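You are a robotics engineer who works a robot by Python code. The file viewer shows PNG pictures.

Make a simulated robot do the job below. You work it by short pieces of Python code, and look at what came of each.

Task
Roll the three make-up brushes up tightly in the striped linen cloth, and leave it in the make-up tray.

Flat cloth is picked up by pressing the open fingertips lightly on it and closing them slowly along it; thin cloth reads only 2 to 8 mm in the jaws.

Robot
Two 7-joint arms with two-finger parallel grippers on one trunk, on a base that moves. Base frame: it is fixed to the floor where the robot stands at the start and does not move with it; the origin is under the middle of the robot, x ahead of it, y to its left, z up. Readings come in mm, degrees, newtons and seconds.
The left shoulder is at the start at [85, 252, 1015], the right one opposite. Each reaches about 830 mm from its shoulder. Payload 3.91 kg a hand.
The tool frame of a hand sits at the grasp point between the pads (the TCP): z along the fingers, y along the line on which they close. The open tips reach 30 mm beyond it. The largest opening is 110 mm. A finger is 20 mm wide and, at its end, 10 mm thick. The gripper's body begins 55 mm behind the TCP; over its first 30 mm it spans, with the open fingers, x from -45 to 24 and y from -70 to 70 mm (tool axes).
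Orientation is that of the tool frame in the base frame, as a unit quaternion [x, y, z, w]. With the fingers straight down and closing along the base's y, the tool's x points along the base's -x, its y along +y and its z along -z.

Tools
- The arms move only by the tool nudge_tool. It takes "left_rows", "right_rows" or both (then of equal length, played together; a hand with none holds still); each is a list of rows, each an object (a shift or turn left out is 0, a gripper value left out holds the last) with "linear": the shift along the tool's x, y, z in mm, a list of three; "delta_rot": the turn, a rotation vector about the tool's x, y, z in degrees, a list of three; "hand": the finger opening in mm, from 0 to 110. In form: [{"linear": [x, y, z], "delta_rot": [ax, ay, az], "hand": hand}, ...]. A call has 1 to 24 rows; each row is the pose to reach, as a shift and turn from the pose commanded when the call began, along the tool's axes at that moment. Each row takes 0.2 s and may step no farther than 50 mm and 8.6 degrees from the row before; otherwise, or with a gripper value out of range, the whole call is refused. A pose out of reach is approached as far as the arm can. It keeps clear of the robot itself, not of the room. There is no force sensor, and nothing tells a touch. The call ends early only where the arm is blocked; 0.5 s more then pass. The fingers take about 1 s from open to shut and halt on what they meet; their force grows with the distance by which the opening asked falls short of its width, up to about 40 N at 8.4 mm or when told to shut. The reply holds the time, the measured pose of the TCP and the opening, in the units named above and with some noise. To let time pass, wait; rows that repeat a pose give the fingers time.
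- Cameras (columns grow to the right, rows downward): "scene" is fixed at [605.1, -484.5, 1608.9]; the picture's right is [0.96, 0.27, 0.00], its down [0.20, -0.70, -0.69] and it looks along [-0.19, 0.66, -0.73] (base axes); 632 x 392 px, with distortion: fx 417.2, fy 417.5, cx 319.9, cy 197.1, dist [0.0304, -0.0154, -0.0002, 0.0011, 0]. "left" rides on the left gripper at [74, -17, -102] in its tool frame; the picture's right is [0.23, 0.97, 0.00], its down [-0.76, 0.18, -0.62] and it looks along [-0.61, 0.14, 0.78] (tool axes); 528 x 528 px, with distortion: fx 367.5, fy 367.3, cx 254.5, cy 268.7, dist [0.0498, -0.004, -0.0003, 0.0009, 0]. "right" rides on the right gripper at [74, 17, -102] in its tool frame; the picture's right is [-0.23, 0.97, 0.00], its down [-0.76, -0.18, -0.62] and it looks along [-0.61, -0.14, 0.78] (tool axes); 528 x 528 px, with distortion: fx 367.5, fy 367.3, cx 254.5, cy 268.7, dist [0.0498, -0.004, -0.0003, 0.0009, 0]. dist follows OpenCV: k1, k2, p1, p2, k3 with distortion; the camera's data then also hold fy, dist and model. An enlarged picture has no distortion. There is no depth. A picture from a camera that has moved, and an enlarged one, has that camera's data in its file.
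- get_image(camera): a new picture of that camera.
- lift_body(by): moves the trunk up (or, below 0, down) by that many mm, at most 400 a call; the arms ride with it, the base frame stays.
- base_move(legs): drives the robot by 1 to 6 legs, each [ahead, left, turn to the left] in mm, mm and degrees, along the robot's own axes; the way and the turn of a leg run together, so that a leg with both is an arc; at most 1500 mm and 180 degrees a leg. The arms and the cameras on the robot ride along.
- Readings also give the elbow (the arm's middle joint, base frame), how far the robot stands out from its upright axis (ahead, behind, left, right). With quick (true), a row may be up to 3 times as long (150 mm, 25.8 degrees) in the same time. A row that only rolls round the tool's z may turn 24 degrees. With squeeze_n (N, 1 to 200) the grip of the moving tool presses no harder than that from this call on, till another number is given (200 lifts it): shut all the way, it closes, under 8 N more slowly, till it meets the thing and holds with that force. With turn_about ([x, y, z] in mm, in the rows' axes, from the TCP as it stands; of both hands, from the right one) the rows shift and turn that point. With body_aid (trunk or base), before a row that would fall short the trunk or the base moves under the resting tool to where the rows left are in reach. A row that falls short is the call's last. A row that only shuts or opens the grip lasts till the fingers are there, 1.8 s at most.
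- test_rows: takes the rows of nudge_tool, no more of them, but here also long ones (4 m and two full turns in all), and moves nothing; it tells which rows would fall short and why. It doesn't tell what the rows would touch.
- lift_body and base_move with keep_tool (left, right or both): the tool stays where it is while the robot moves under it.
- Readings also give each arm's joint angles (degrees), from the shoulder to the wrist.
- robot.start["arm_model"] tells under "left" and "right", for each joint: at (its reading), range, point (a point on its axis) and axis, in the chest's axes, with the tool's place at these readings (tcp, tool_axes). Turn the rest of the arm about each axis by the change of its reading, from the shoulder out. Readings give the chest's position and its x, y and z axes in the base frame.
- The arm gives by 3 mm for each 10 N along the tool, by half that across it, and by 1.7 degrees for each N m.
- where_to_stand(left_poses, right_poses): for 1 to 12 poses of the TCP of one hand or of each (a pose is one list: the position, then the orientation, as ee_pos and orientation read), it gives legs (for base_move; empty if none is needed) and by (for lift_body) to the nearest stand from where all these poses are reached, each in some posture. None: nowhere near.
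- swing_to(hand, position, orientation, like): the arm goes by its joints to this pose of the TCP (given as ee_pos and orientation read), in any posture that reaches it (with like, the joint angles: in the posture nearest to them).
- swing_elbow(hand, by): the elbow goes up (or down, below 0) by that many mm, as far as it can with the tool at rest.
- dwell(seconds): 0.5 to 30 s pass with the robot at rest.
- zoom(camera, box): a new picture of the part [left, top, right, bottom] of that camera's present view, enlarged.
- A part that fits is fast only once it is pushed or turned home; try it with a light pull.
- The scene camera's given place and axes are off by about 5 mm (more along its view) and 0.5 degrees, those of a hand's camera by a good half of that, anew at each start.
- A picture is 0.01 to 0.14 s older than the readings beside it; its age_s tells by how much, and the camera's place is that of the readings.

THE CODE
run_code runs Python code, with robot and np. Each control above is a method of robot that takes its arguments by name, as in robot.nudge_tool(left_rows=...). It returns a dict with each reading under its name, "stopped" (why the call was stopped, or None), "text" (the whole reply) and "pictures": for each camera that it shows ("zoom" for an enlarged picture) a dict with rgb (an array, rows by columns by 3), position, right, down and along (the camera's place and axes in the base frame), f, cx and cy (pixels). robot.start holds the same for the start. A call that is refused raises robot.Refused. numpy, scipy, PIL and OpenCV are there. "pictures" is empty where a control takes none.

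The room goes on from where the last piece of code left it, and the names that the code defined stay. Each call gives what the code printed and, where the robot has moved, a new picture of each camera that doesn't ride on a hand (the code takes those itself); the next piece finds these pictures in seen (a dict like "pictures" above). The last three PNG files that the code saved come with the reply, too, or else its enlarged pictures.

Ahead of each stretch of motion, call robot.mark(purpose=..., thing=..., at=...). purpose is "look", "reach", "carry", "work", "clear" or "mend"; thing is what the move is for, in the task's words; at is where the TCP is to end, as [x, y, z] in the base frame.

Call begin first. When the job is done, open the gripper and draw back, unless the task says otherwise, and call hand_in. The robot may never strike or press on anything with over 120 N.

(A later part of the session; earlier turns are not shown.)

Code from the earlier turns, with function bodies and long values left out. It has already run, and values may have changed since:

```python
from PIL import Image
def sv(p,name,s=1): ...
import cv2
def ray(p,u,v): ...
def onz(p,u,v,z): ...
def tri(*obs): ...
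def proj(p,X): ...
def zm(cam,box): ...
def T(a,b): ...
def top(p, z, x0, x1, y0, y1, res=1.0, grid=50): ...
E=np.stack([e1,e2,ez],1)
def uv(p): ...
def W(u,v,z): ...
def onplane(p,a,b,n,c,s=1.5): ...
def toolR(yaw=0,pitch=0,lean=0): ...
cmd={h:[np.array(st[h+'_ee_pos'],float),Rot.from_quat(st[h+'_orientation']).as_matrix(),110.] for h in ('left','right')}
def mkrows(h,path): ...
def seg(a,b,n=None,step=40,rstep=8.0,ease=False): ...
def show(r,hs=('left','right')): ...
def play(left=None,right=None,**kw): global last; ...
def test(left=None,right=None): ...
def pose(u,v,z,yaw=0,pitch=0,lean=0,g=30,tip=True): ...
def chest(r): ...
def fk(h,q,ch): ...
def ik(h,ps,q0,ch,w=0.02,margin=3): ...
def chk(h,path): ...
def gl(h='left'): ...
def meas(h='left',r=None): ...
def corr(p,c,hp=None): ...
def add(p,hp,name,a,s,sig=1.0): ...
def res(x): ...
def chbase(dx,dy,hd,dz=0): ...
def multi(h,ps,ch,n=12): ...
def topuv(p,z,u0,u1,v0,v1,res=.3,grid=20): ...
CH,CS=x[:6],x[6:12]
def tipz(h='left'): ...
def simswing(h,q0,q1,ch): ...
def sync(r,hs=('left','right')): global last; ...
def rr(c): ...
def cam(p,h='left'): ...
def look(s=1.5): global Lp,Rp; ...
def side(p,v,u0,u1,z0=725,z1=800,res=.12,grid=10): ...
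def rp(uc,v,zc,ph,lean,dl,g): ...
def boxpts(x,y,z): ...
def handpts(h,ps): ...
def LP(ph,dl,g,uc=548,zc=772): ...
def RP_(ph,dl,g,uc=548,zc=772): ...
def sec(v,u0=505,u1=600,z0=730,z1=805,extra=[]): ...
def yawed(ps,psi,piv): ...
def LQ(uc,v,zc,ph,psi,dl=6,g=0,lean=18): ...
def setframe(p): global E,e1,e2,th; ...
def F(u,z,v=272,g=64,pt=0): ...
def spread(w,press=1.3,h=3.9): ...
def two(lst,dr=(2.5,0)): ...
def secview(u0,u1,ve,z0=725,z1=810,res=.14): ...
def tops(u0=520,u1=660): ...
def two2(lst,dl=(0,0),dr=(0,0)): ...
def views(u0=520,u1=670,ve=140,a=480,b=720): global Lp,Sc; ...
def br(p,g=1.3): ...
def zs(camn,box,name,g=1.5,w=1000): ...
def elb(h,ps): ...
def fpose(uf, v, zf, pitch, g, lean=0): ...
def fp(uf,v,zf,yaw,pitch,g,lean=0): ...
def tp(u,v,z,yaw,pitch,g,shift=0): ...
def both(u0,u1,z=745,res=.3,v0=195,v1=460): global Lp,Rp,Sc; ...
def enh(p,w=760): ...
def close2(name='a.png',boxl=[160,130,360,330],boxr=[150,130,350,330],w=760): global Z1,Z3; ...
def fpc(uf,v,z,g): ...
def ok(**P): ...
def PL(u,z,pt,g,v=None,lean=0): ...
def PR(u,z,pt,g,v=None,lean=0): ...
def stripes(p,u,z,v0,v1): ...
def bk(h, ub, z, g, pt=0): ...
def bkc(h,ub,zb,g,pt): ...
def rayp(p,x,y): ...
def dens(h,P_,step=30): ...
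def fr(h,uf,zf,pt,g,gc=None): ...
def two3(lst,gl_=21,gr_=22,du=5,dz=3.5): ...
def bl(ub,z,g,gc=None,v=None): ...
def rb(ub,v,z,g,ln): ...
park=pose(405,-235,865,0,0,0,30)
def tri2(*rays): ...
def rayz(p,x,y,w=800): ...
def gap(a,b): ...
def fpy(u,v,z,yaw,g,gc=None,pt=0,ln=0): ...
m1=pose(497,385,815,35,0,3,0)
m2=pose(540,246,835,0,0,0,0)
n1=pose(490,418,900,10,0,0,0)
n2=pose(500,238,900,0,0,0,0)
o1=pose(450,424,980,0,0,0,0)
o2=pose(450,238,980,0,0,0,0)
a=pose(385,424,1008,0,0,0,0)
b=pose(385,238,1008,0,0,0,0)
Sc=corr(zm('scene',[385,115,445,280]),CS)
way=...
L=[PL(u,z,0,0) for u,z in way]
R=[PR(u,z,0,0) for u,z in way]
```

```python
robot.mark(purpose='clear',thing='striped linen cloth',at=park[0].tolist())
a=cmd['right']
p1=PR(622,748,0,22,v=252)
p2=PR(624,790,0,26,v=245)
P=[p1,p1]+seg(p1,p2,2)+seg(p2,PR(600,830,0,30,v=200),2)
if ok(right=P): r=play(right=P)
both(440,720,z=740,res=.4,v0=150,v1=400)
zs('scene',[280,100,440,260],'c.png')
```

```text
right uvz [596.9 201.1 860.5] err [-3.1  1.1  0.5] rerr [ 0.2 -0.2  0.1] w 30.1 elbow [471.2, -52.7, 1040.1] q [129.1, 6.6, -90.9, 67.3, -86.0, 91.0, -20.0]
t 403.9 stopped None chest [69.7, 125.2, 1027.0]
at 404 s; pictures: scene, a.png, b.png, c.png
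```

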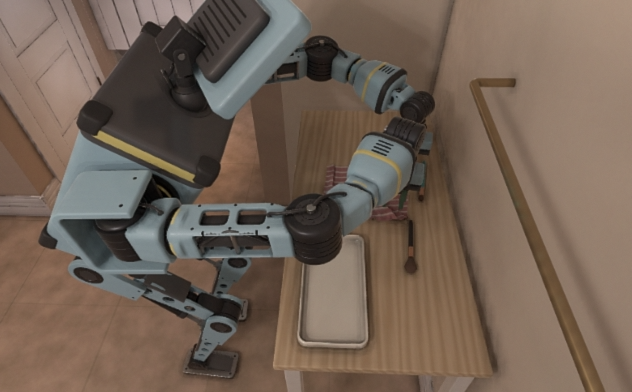

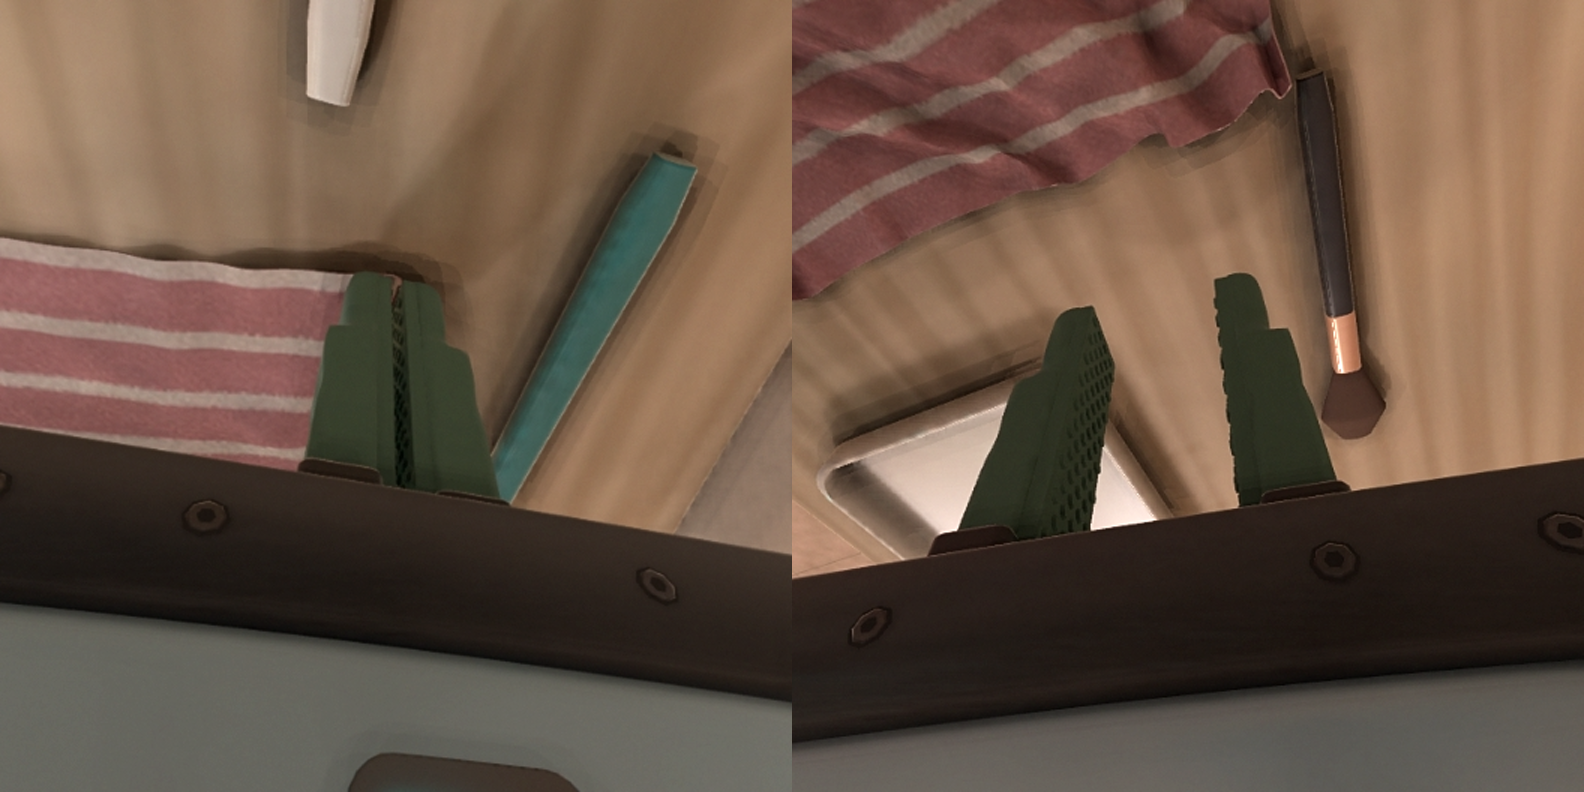

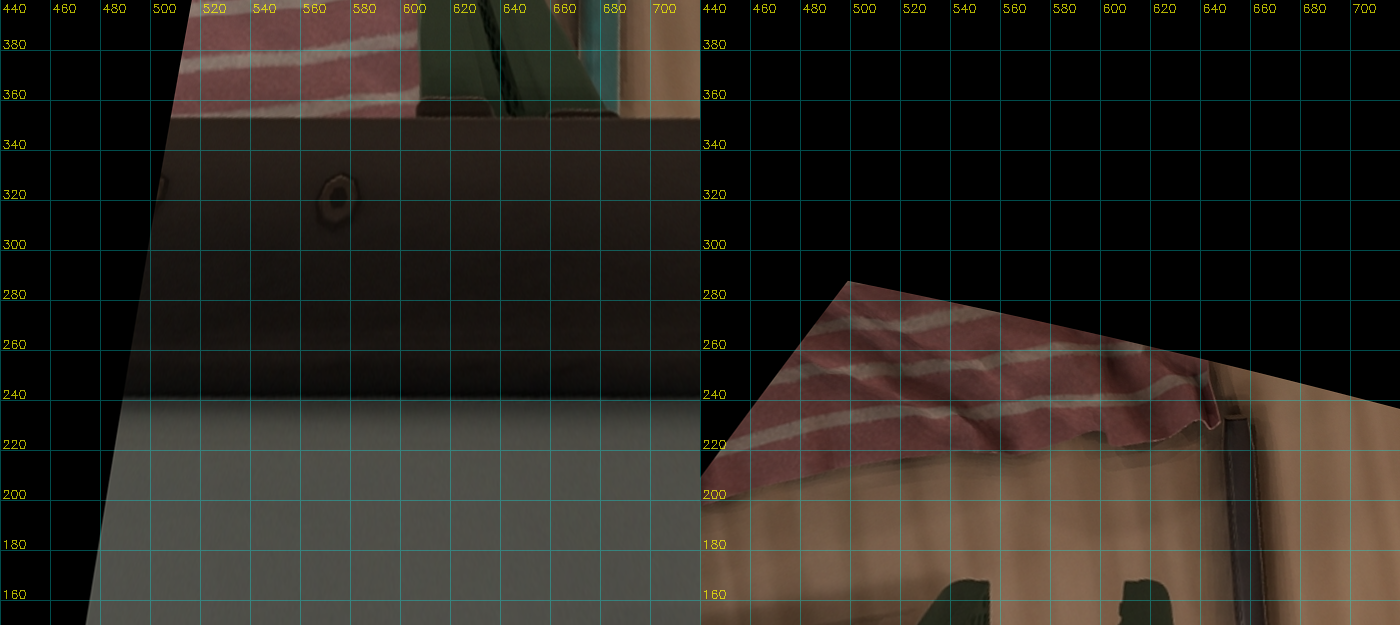

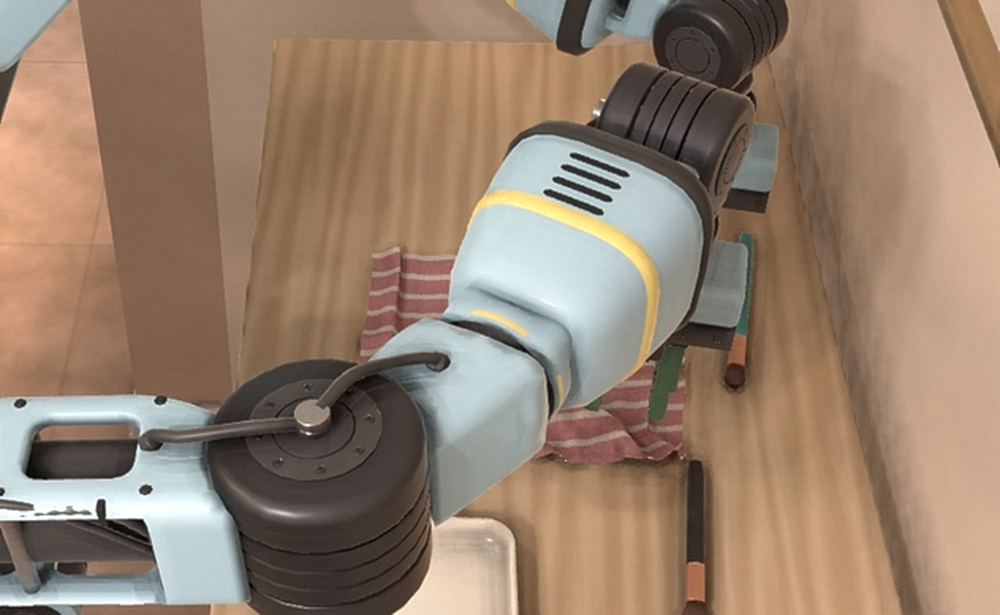

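```python
robot.mark(purpose='clear',thing='striped linen cloth',at=W(590,470,880).tolist())
p1=PL(624,747,0,22,v=426)
p2=PL(624,790,0,26,v=430)
PLs=[p1,p1]+seg(p1,p2,2)+seg(p2,PL(590,860,0,30,v=450),6)
PRs=seg(cmd['right'],park,10)
print(np.round(uv(park[0])))
if ok(left=PLs,right=PRs): r=play(left=PLs,right=PRs)
Lp=cam(gl('left'),'left')
Image.fromarray(br(Lp)).resize((900,900),Image.BICUBIC).save('a.png')
Sc=corr(zs('scene',[300,120,460,260],'c.png'),CS)
Image.fromarray(np.hstack([topuv(Sc,740,360,720,160,660,.5,20),topuv(Lp,740,360,720,160,660,.5,20)])).save('b.png')
```

```text
[ 440. -161.  895.]
left uvz [590.  452.  890.4] err [-0.   2.   0.4] rerr [-0.1 -0.2 -0.1] w 30.4 elbow [276.5, 598.4, 1069.2] q [135.8, 34.1, -97.9, 74.1, 99.2, -90.7, -60.1]
right uvz [ 436.1 -163.2  894.8] err [-3.5 -2.1 -0.2] rerr [-0.2 -0.  -0.2] w 30.1 elbow [302.0, -405.5, 1037.0] q [133.7, 78.2, -85.9, 133.1, -80.0, 98.2, -34.7]
t 406.6 stopped None chest [67.7, 126.0, 1029.0]
at 407 s; pictures: scene, a.png, c.png, b.png
```

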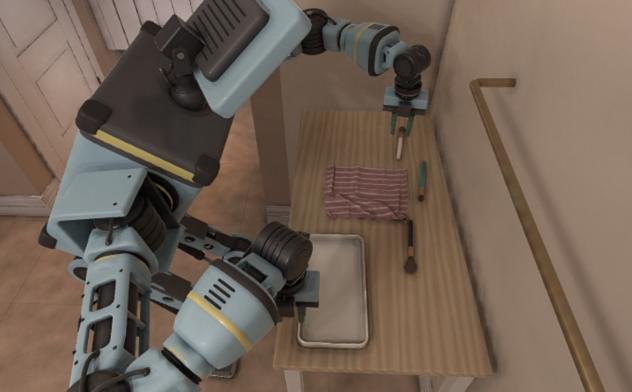

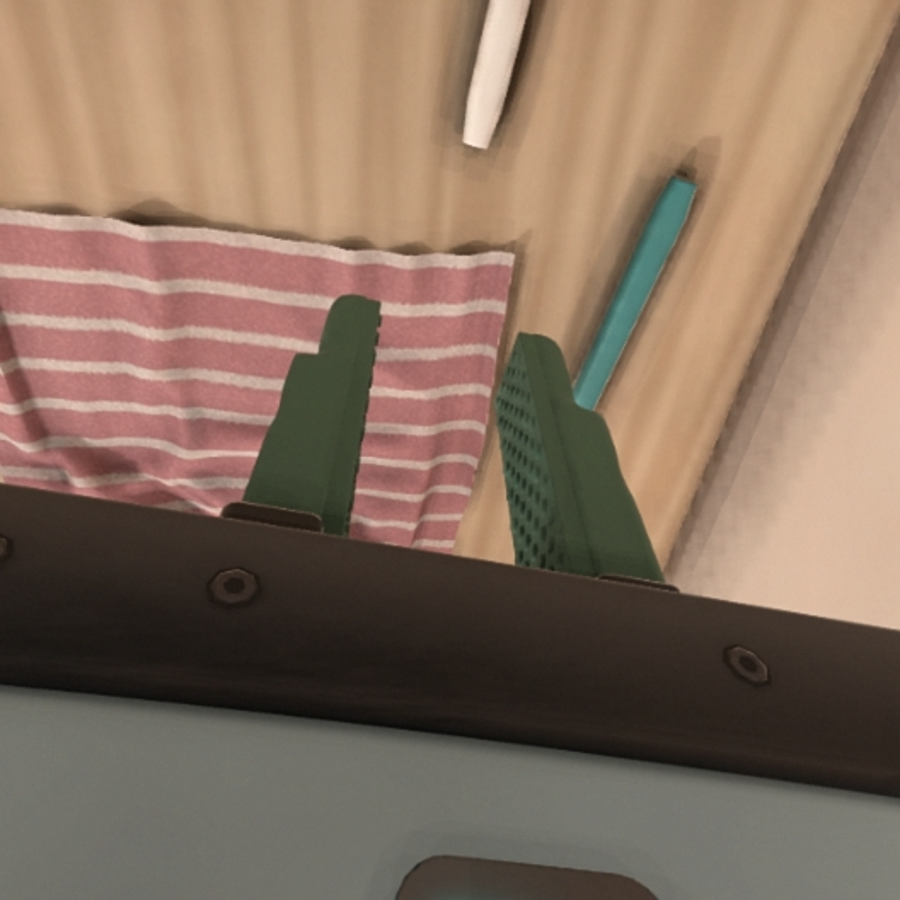

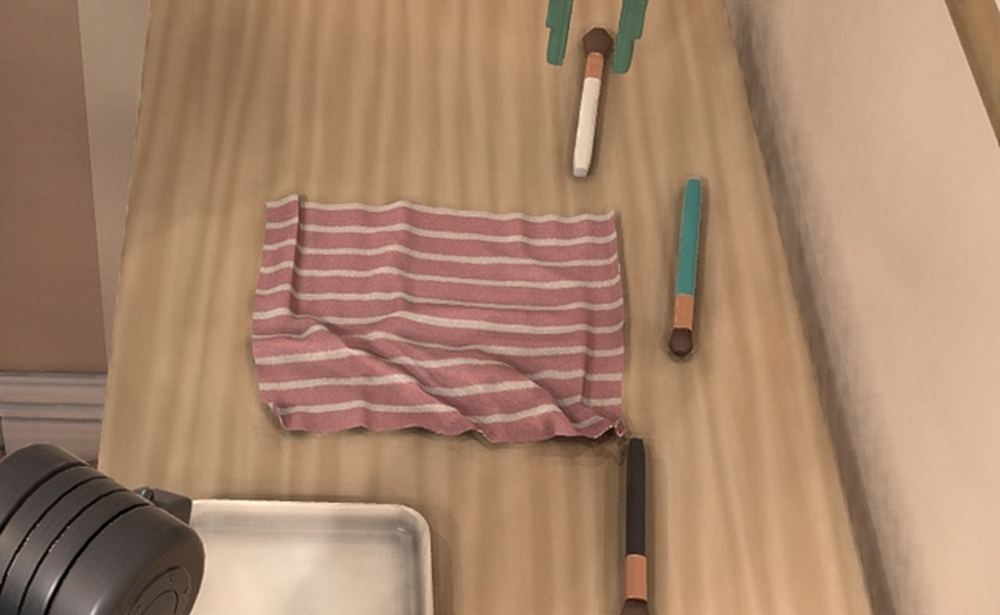

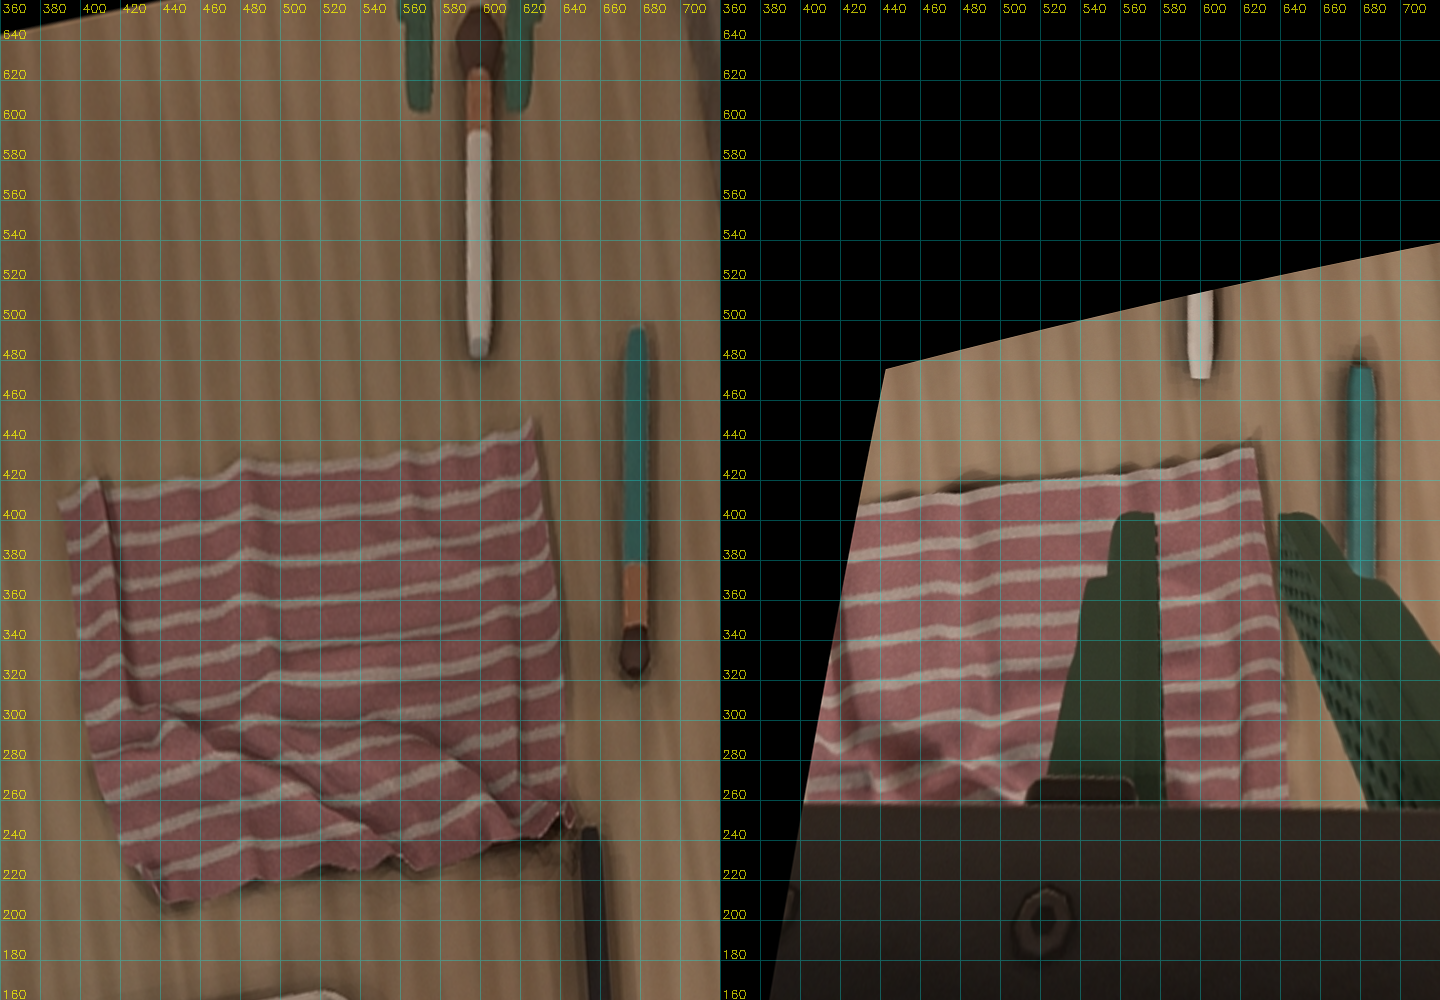

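```python
p=corr(zm('scene',[318,158,418,228]),CS)
im=Image.fromarray(br(p,1.4)); im.resize((1400,int(1400*im.height/im.width)),Image.LANCZOS).save('a.png')
setframe(-3)
Image.fromarray(topuv(p,740,400,720,120,400,.25,20)).save('b.png')
print(E)
```

```text
[[ 1.  -0.2  0. ]
 [ 0.2  1.   0. ]
 [ 0.   0.   1. ]]
at 407 s; pictures: a.png, b.png
```

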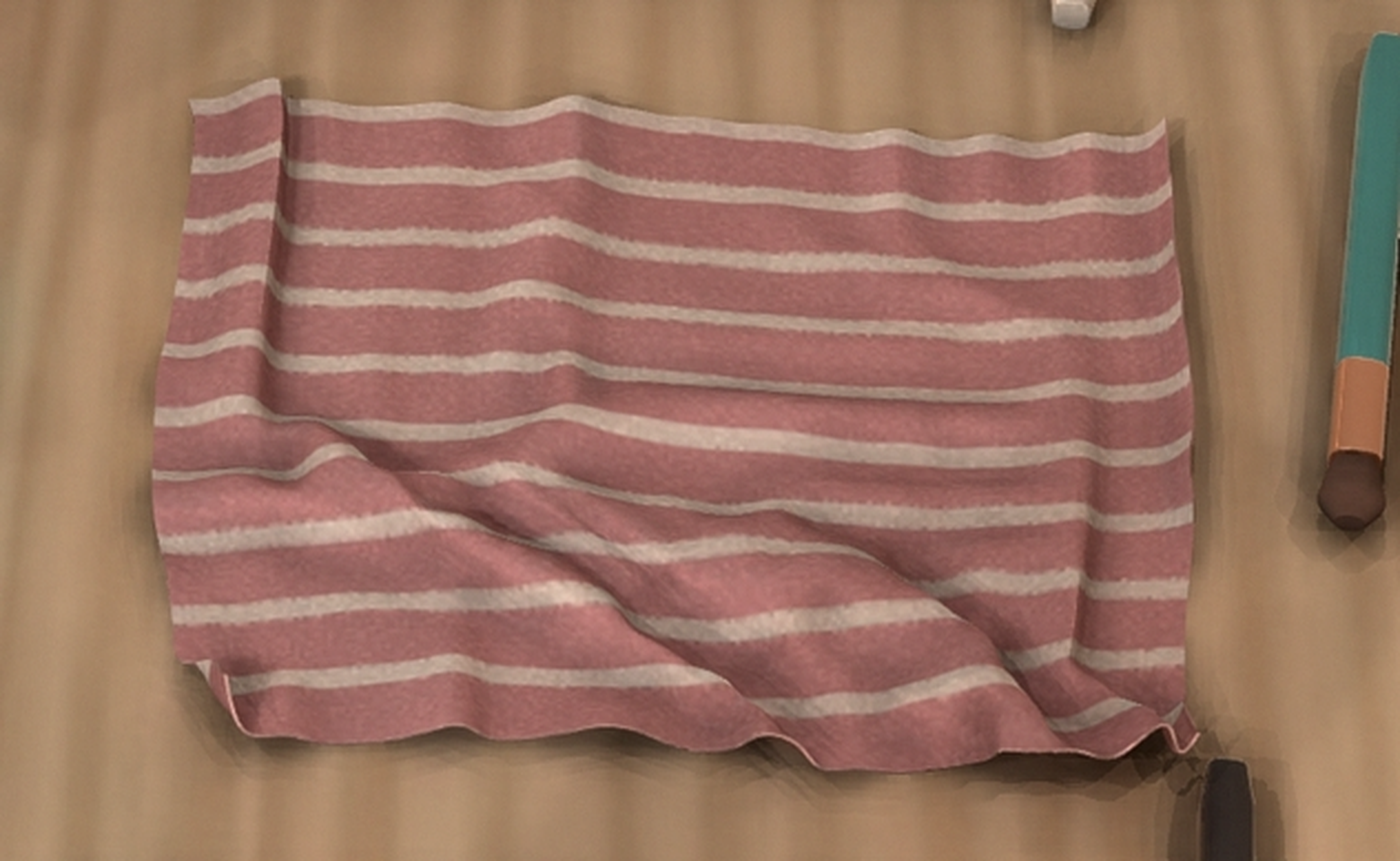

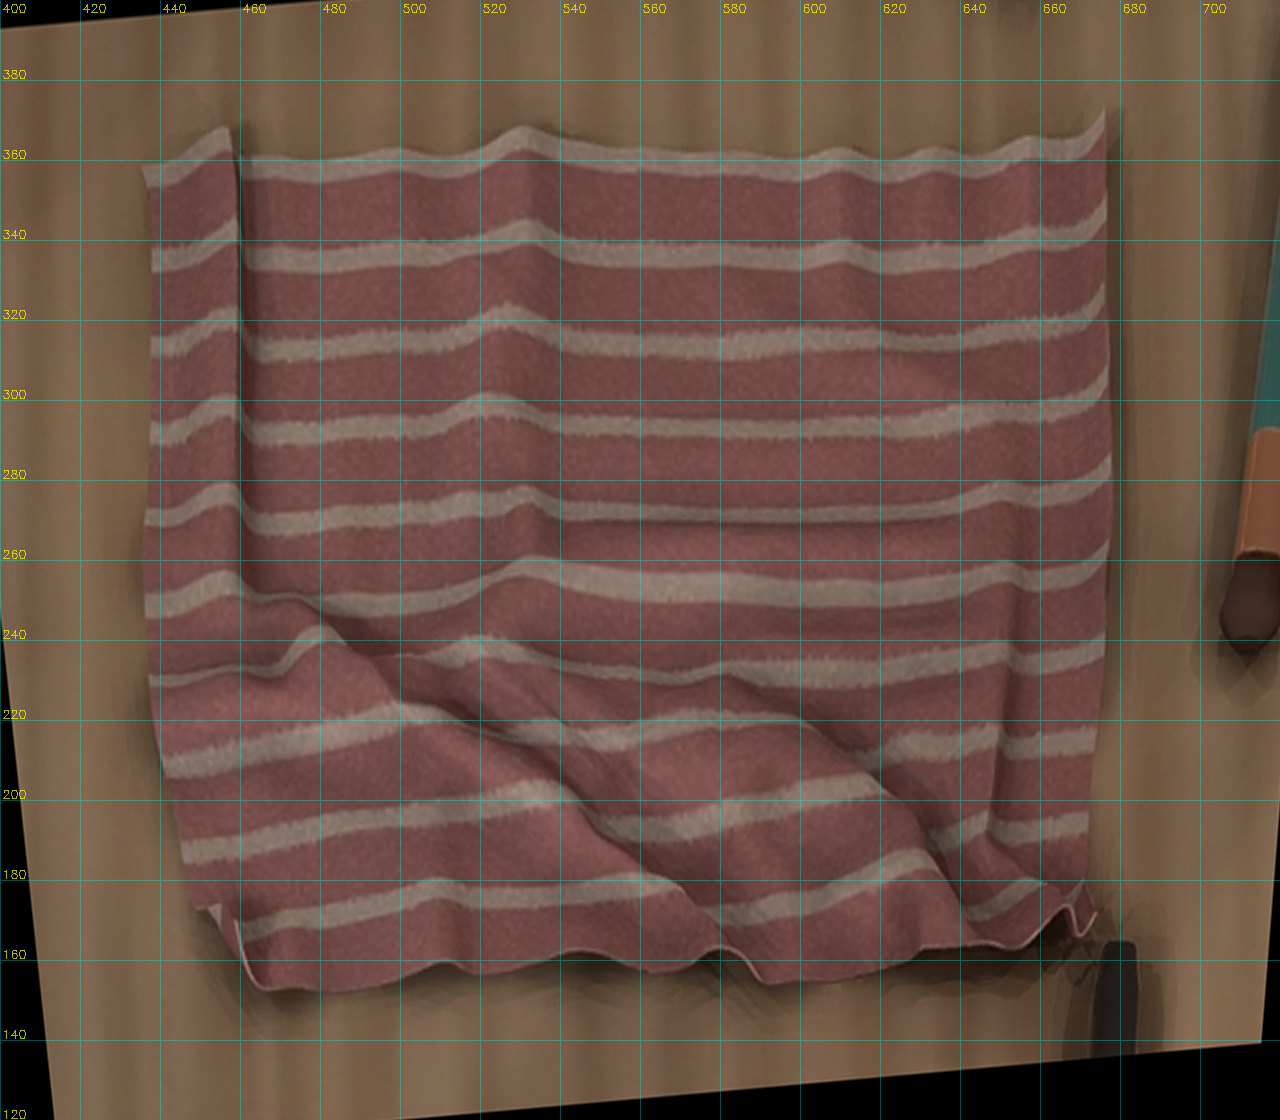

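```python
VL,VR=347,168
robot.mark(purpose='reach',thing='striped linen cloth',at=W(555,168,770).tolist())
l1=PL(570,790,0,96); l2=PL(570,756,0,96)
r1=PR(555,800,0,96); r2=PR(558,758,0,96)
Pl=seg(cmd['left'],l1,10,ease=False)+seg(l1,l2,3)
Pr=seg(cmd['right'],r1,10)+seg(r1,r2,3)
print(gap(l2,r2))
if ok(left=Pl,right=Pr): r=play(left=Pl,right=Pr)
both(440,700,z=740,res=.4,v0=120,v1=400)
print(tipz('left'),tipz('right'))
```

```text
45.1
left uvz [569.5 348.4 786.2] err [-0.5  1.4  0.2] rerr [-0.2  0.1  0.1] w 96.3 elbow [251.0, 624.1, 1032.9] q [128.6, 40.4, -102.8, 95.2, 92.3, -79.5, -38.0]
right uvz [555.  168.2 786.8] err [-3.   0.2 -1.2] rerr [-0.1  0.1  0.2] w 96.2 elbow [466.7, -37.1, 1007.7] q [123.4, 4.1, -95.6, 77.4, -89.9, 84.2, -14.4]
t 409.6 stopped None chest [67.7, 126.1, 1029.5]
[569.4 348.3 756.2] [555.  168.1 756.8]
at 410 s; pictures: scene, a.png, b.png
```

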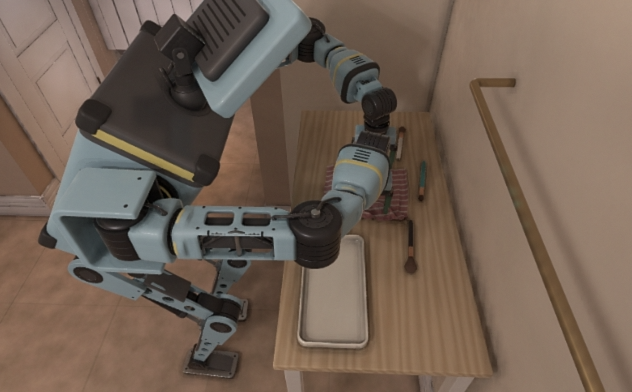

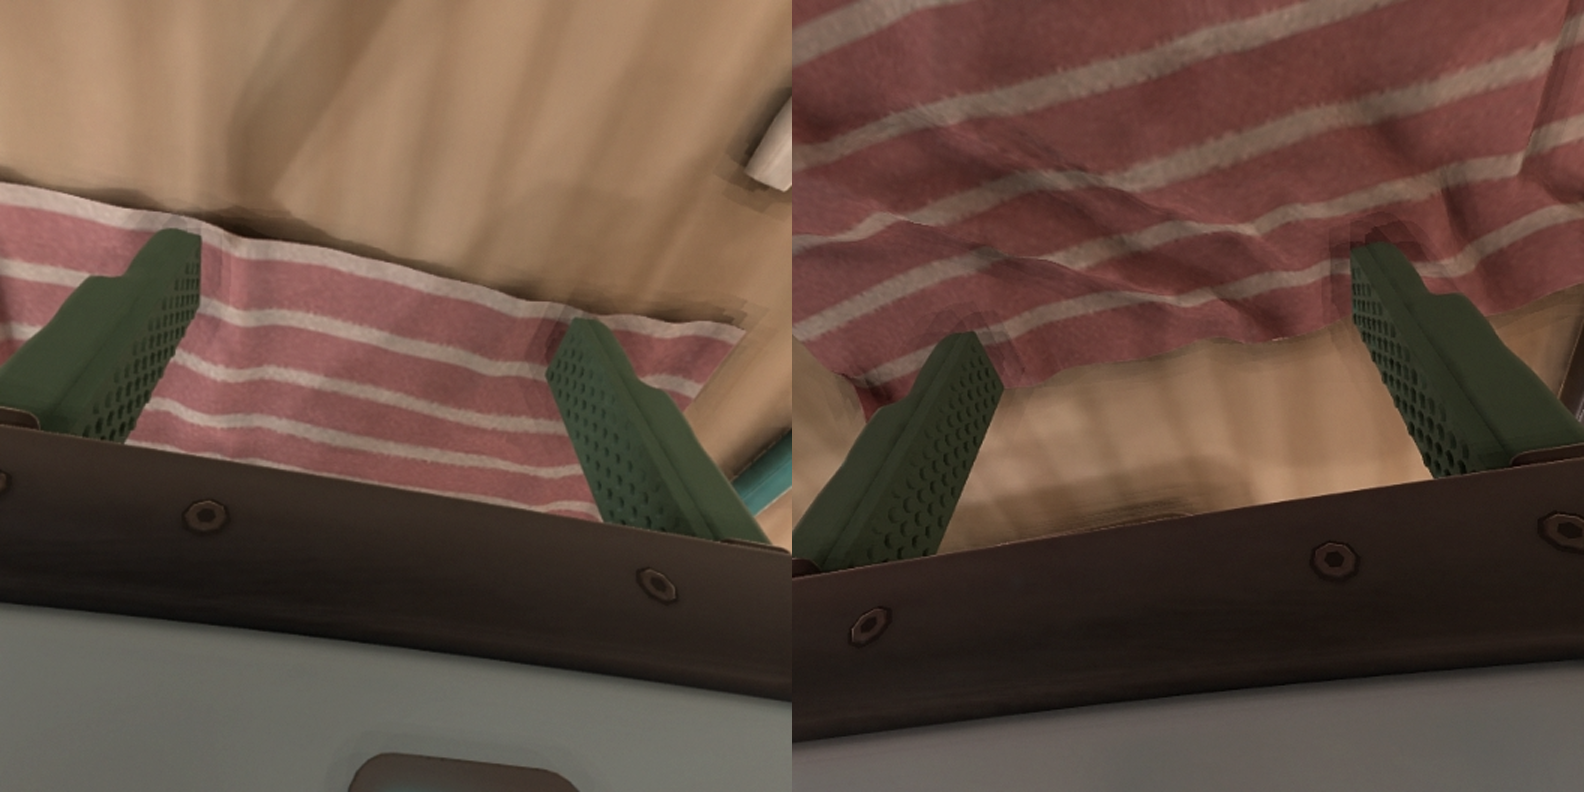

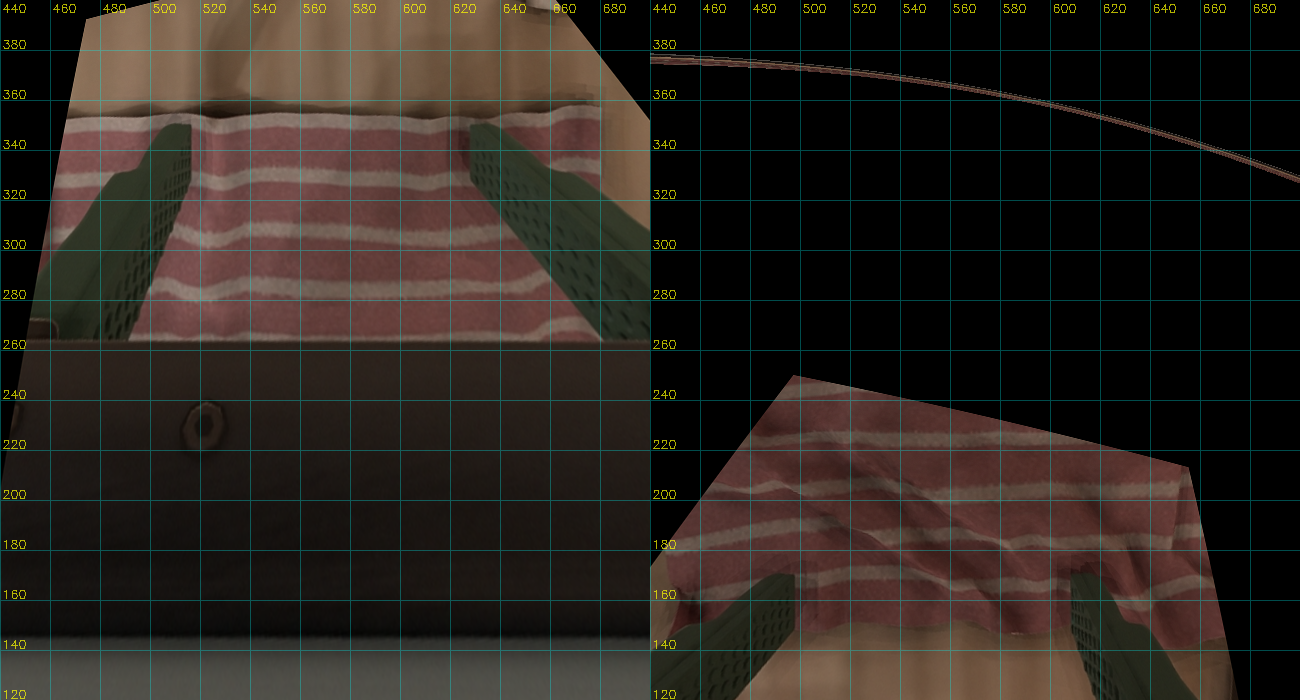

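```python
robot.mark(purpose='work',thing='striped linen cloth',at=W(551,146,770).tolist())
l3=PL(570,739.3,0,96,v=343)
r3=PR(558,740.8,0,96,v=163)
r4=PR(551,740.8,0,110,v=146)
Pl=seg(cmd['left'],l3,3)+[l3]*7
Pr=seg(cmd['right'],r3,3)+[r3]+seg(r3,r4,5)+[r4]
if ok(left=Pl,right=Pr): r=play(left=Pl,right=Pr)
both(440,700,z=740,res=.4,v0=120,v1=400)
print(tipz('left'),tipz('right'))
```

```text
left uvz [570.4 343.9 771.2] err [0.4 0.9 1.9] rerr [-0.3  0.   0.3] w 96.3 elbow [255.7, 621.0, 1021.8] q [126.9, 39.6, -103.0, 94.7, 91.0, -78.1, -37.5]
right uvz [548.8 146.4 770.6] err [-2.2  0.4 -0.2] rerr [ 0.2 -0.1  0.3] w 109.7 elbow [471.8, -62.0, 998.5] q [122.2, 8.3, -96.6, 82.6, -91.6, 82.5, -13.2]
t 411.9 stopped None chest [67.6, 126.1, 1029.4]
[570.4 343.7 741.2] [548.9 146.6 740.6]
at 412 s; pictures: scene, a.png, b.png
```

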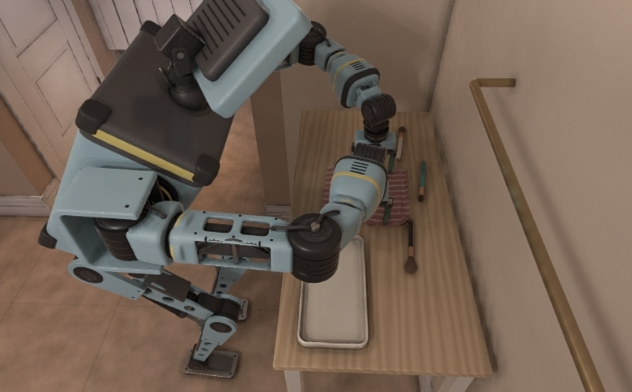

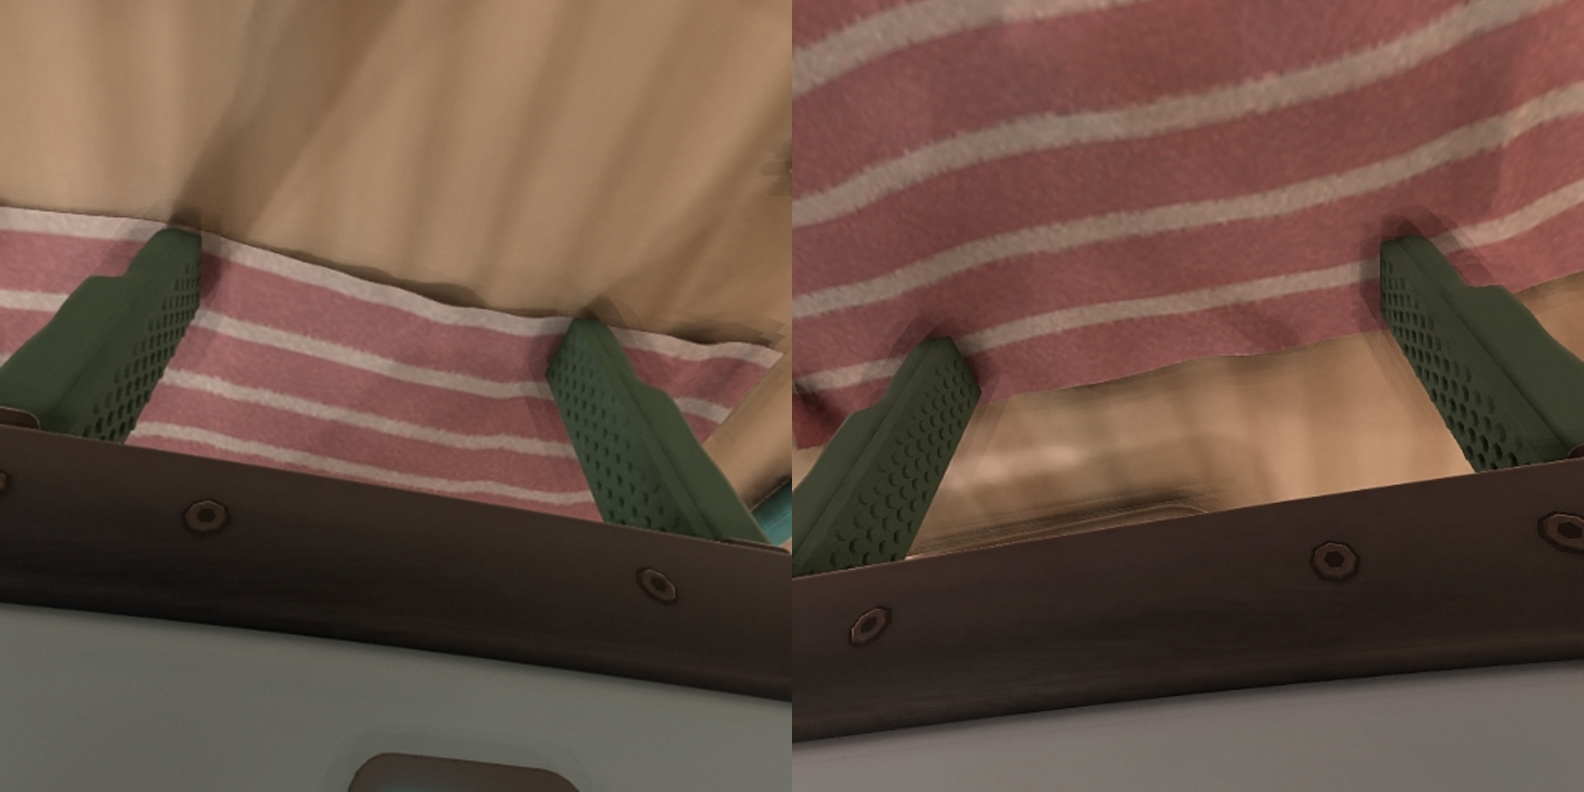

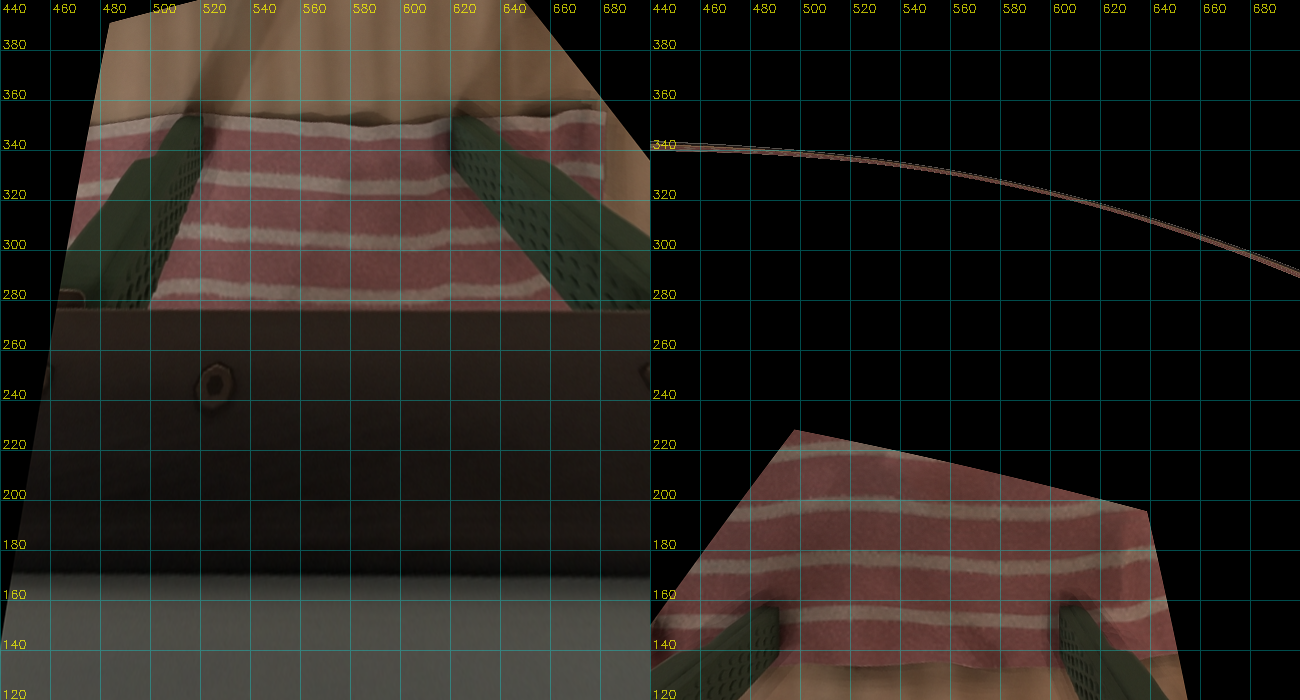

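```python
l4=PL(570,775,0,96,v=346); r5=PR(551,775,0,110,v=146)
setframe(-10)
lw=pose(600,546,785,0,0,0,32); rb=pose(648,165,800,0,0,0,32)
robot.mark(purpose='reach',thing='white make-up brush',at=lw[0].tolist())
Pl=seg(cmd['left'],l4,2)+seg(l4,lw,8)
Pr=seg(cmd['right'],r5,2)+seg(r5,rb,8)
if ok(left=Pl,right=Pr): r=play(left=Pl,right=Pr)
Lp=cam(gl('left'),'left');Rp=cam(gl('right'),'right')
Image.fromarray(np.hstack([cv2.resize(br(Lp),None,fx=1.5,fy=1.5),cv2.resize(br(Rp),None,fx=1.5,fy=1.5)])).save('a.png')
Image.fromarray(np.hstack([topuv(Lp,745,540,700,440,660,.25,20),topuv(Rp,745,580,740,60,280,.25,20)])).save('b.png')
print(tipz('left'),tipz('right'))
```

```text
left uvz [600.4 548.3 814. ] err [ 0.4  2.3 -1. ] rerr [-0.3  0.  -0.2] w 36.4 elbow [261.9, 616.6, 1029.6] q [127.5, 38.2, -98.9, 63.0, 95.5, -84.6, -75.2]
right uvz [646.4 166.8 829.5] err [-1.6  1.8 -0.5] rerr [0.  0.2 0.2] w 52.3 elbow [469.7, -60.0, 1027.2] q [126.0, 7.5, -92.8, 57.6, -87.3, 88.6, -30.7]
t 414.4 stopped None chest [68.1, 124.9, 1031.5]
[600.3 548.1 784. ] [646.3 166.8 799.5]
at 415 s; pictures: scene, a.png, b.png
```

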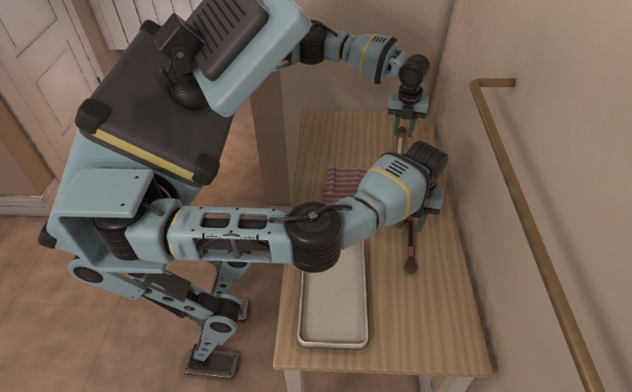

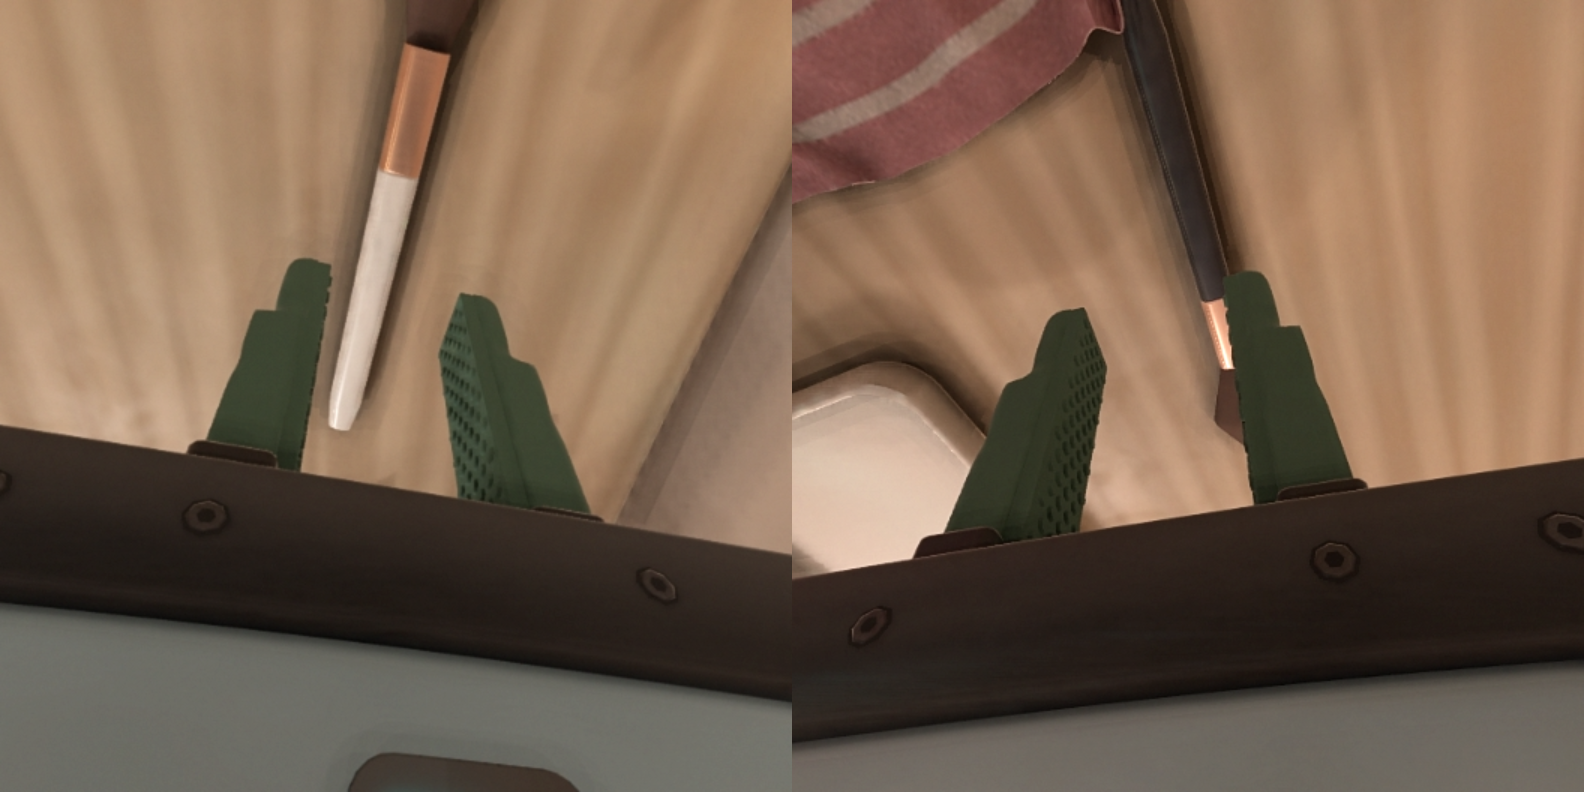

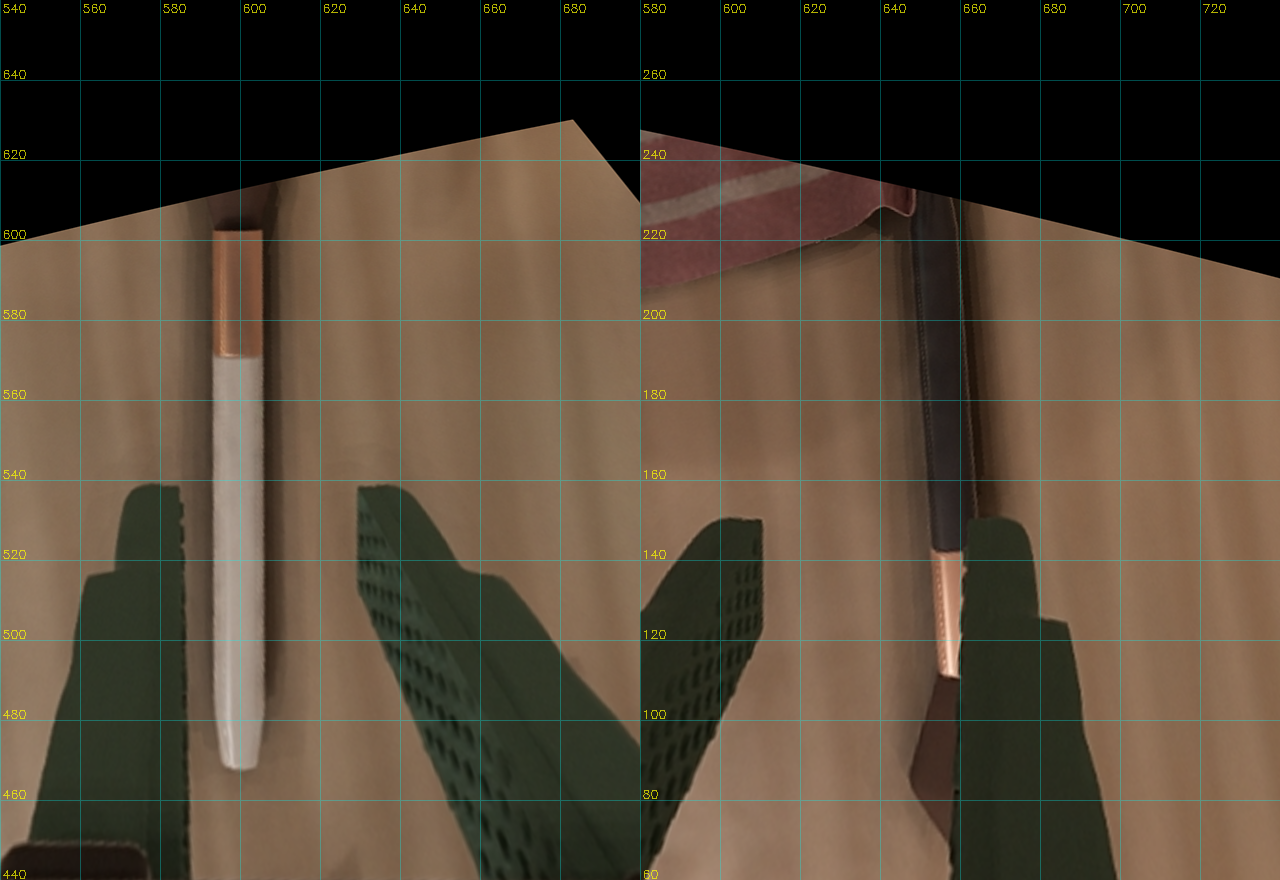

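```python
lg=pose(599.3,546,741.8,0,0,0,30); rg=pose(659,158.5,742,4,-6,0,30)
robot.mark(purpose='reach',thing='white and black make-up brushes',at=lg[0].tolist())
r_mid=pose(659,158.5,770,4,-6,0,30)
Pl=seg(cmd['left'],lg,6,ease=True)
Pr=seg(cmd['right'],r_mid,3)+seg(r_mid,rg,3)
if ok(left=Pl,right=Pr):
    r=play(left=Pl,right=Pr)
    print(tipz('left'),tipz('right'))
    close2()
```

```text
left uvz [599.3 547.7 771.3] err [ 0.   1.7 -0.5] rerr [ 0.   0.2 -0.2] w 30.7 elbow [265.5, 612.8, 1011.0] q [125.3, 37.7, -102.0, 62.5, 96.0, -80.0, -75.3]
right uvz [653.3 159.7 773. ] err [-2.6  1.2  1.2] rerr [-0.1  0.2  0.1] w 29.9 elbow [473.0, -70.2, 999.8] q [122.3, 9.9, -96.2, 62.9, -94.4, 80.4, -30.7]
t 416.7 stopped None chest [70.0, 125.3, 1027.7]
[599.2 547.7 741.3] [656.3 159.6 743.2]
at 417 s; pictures: scene, a.png
```

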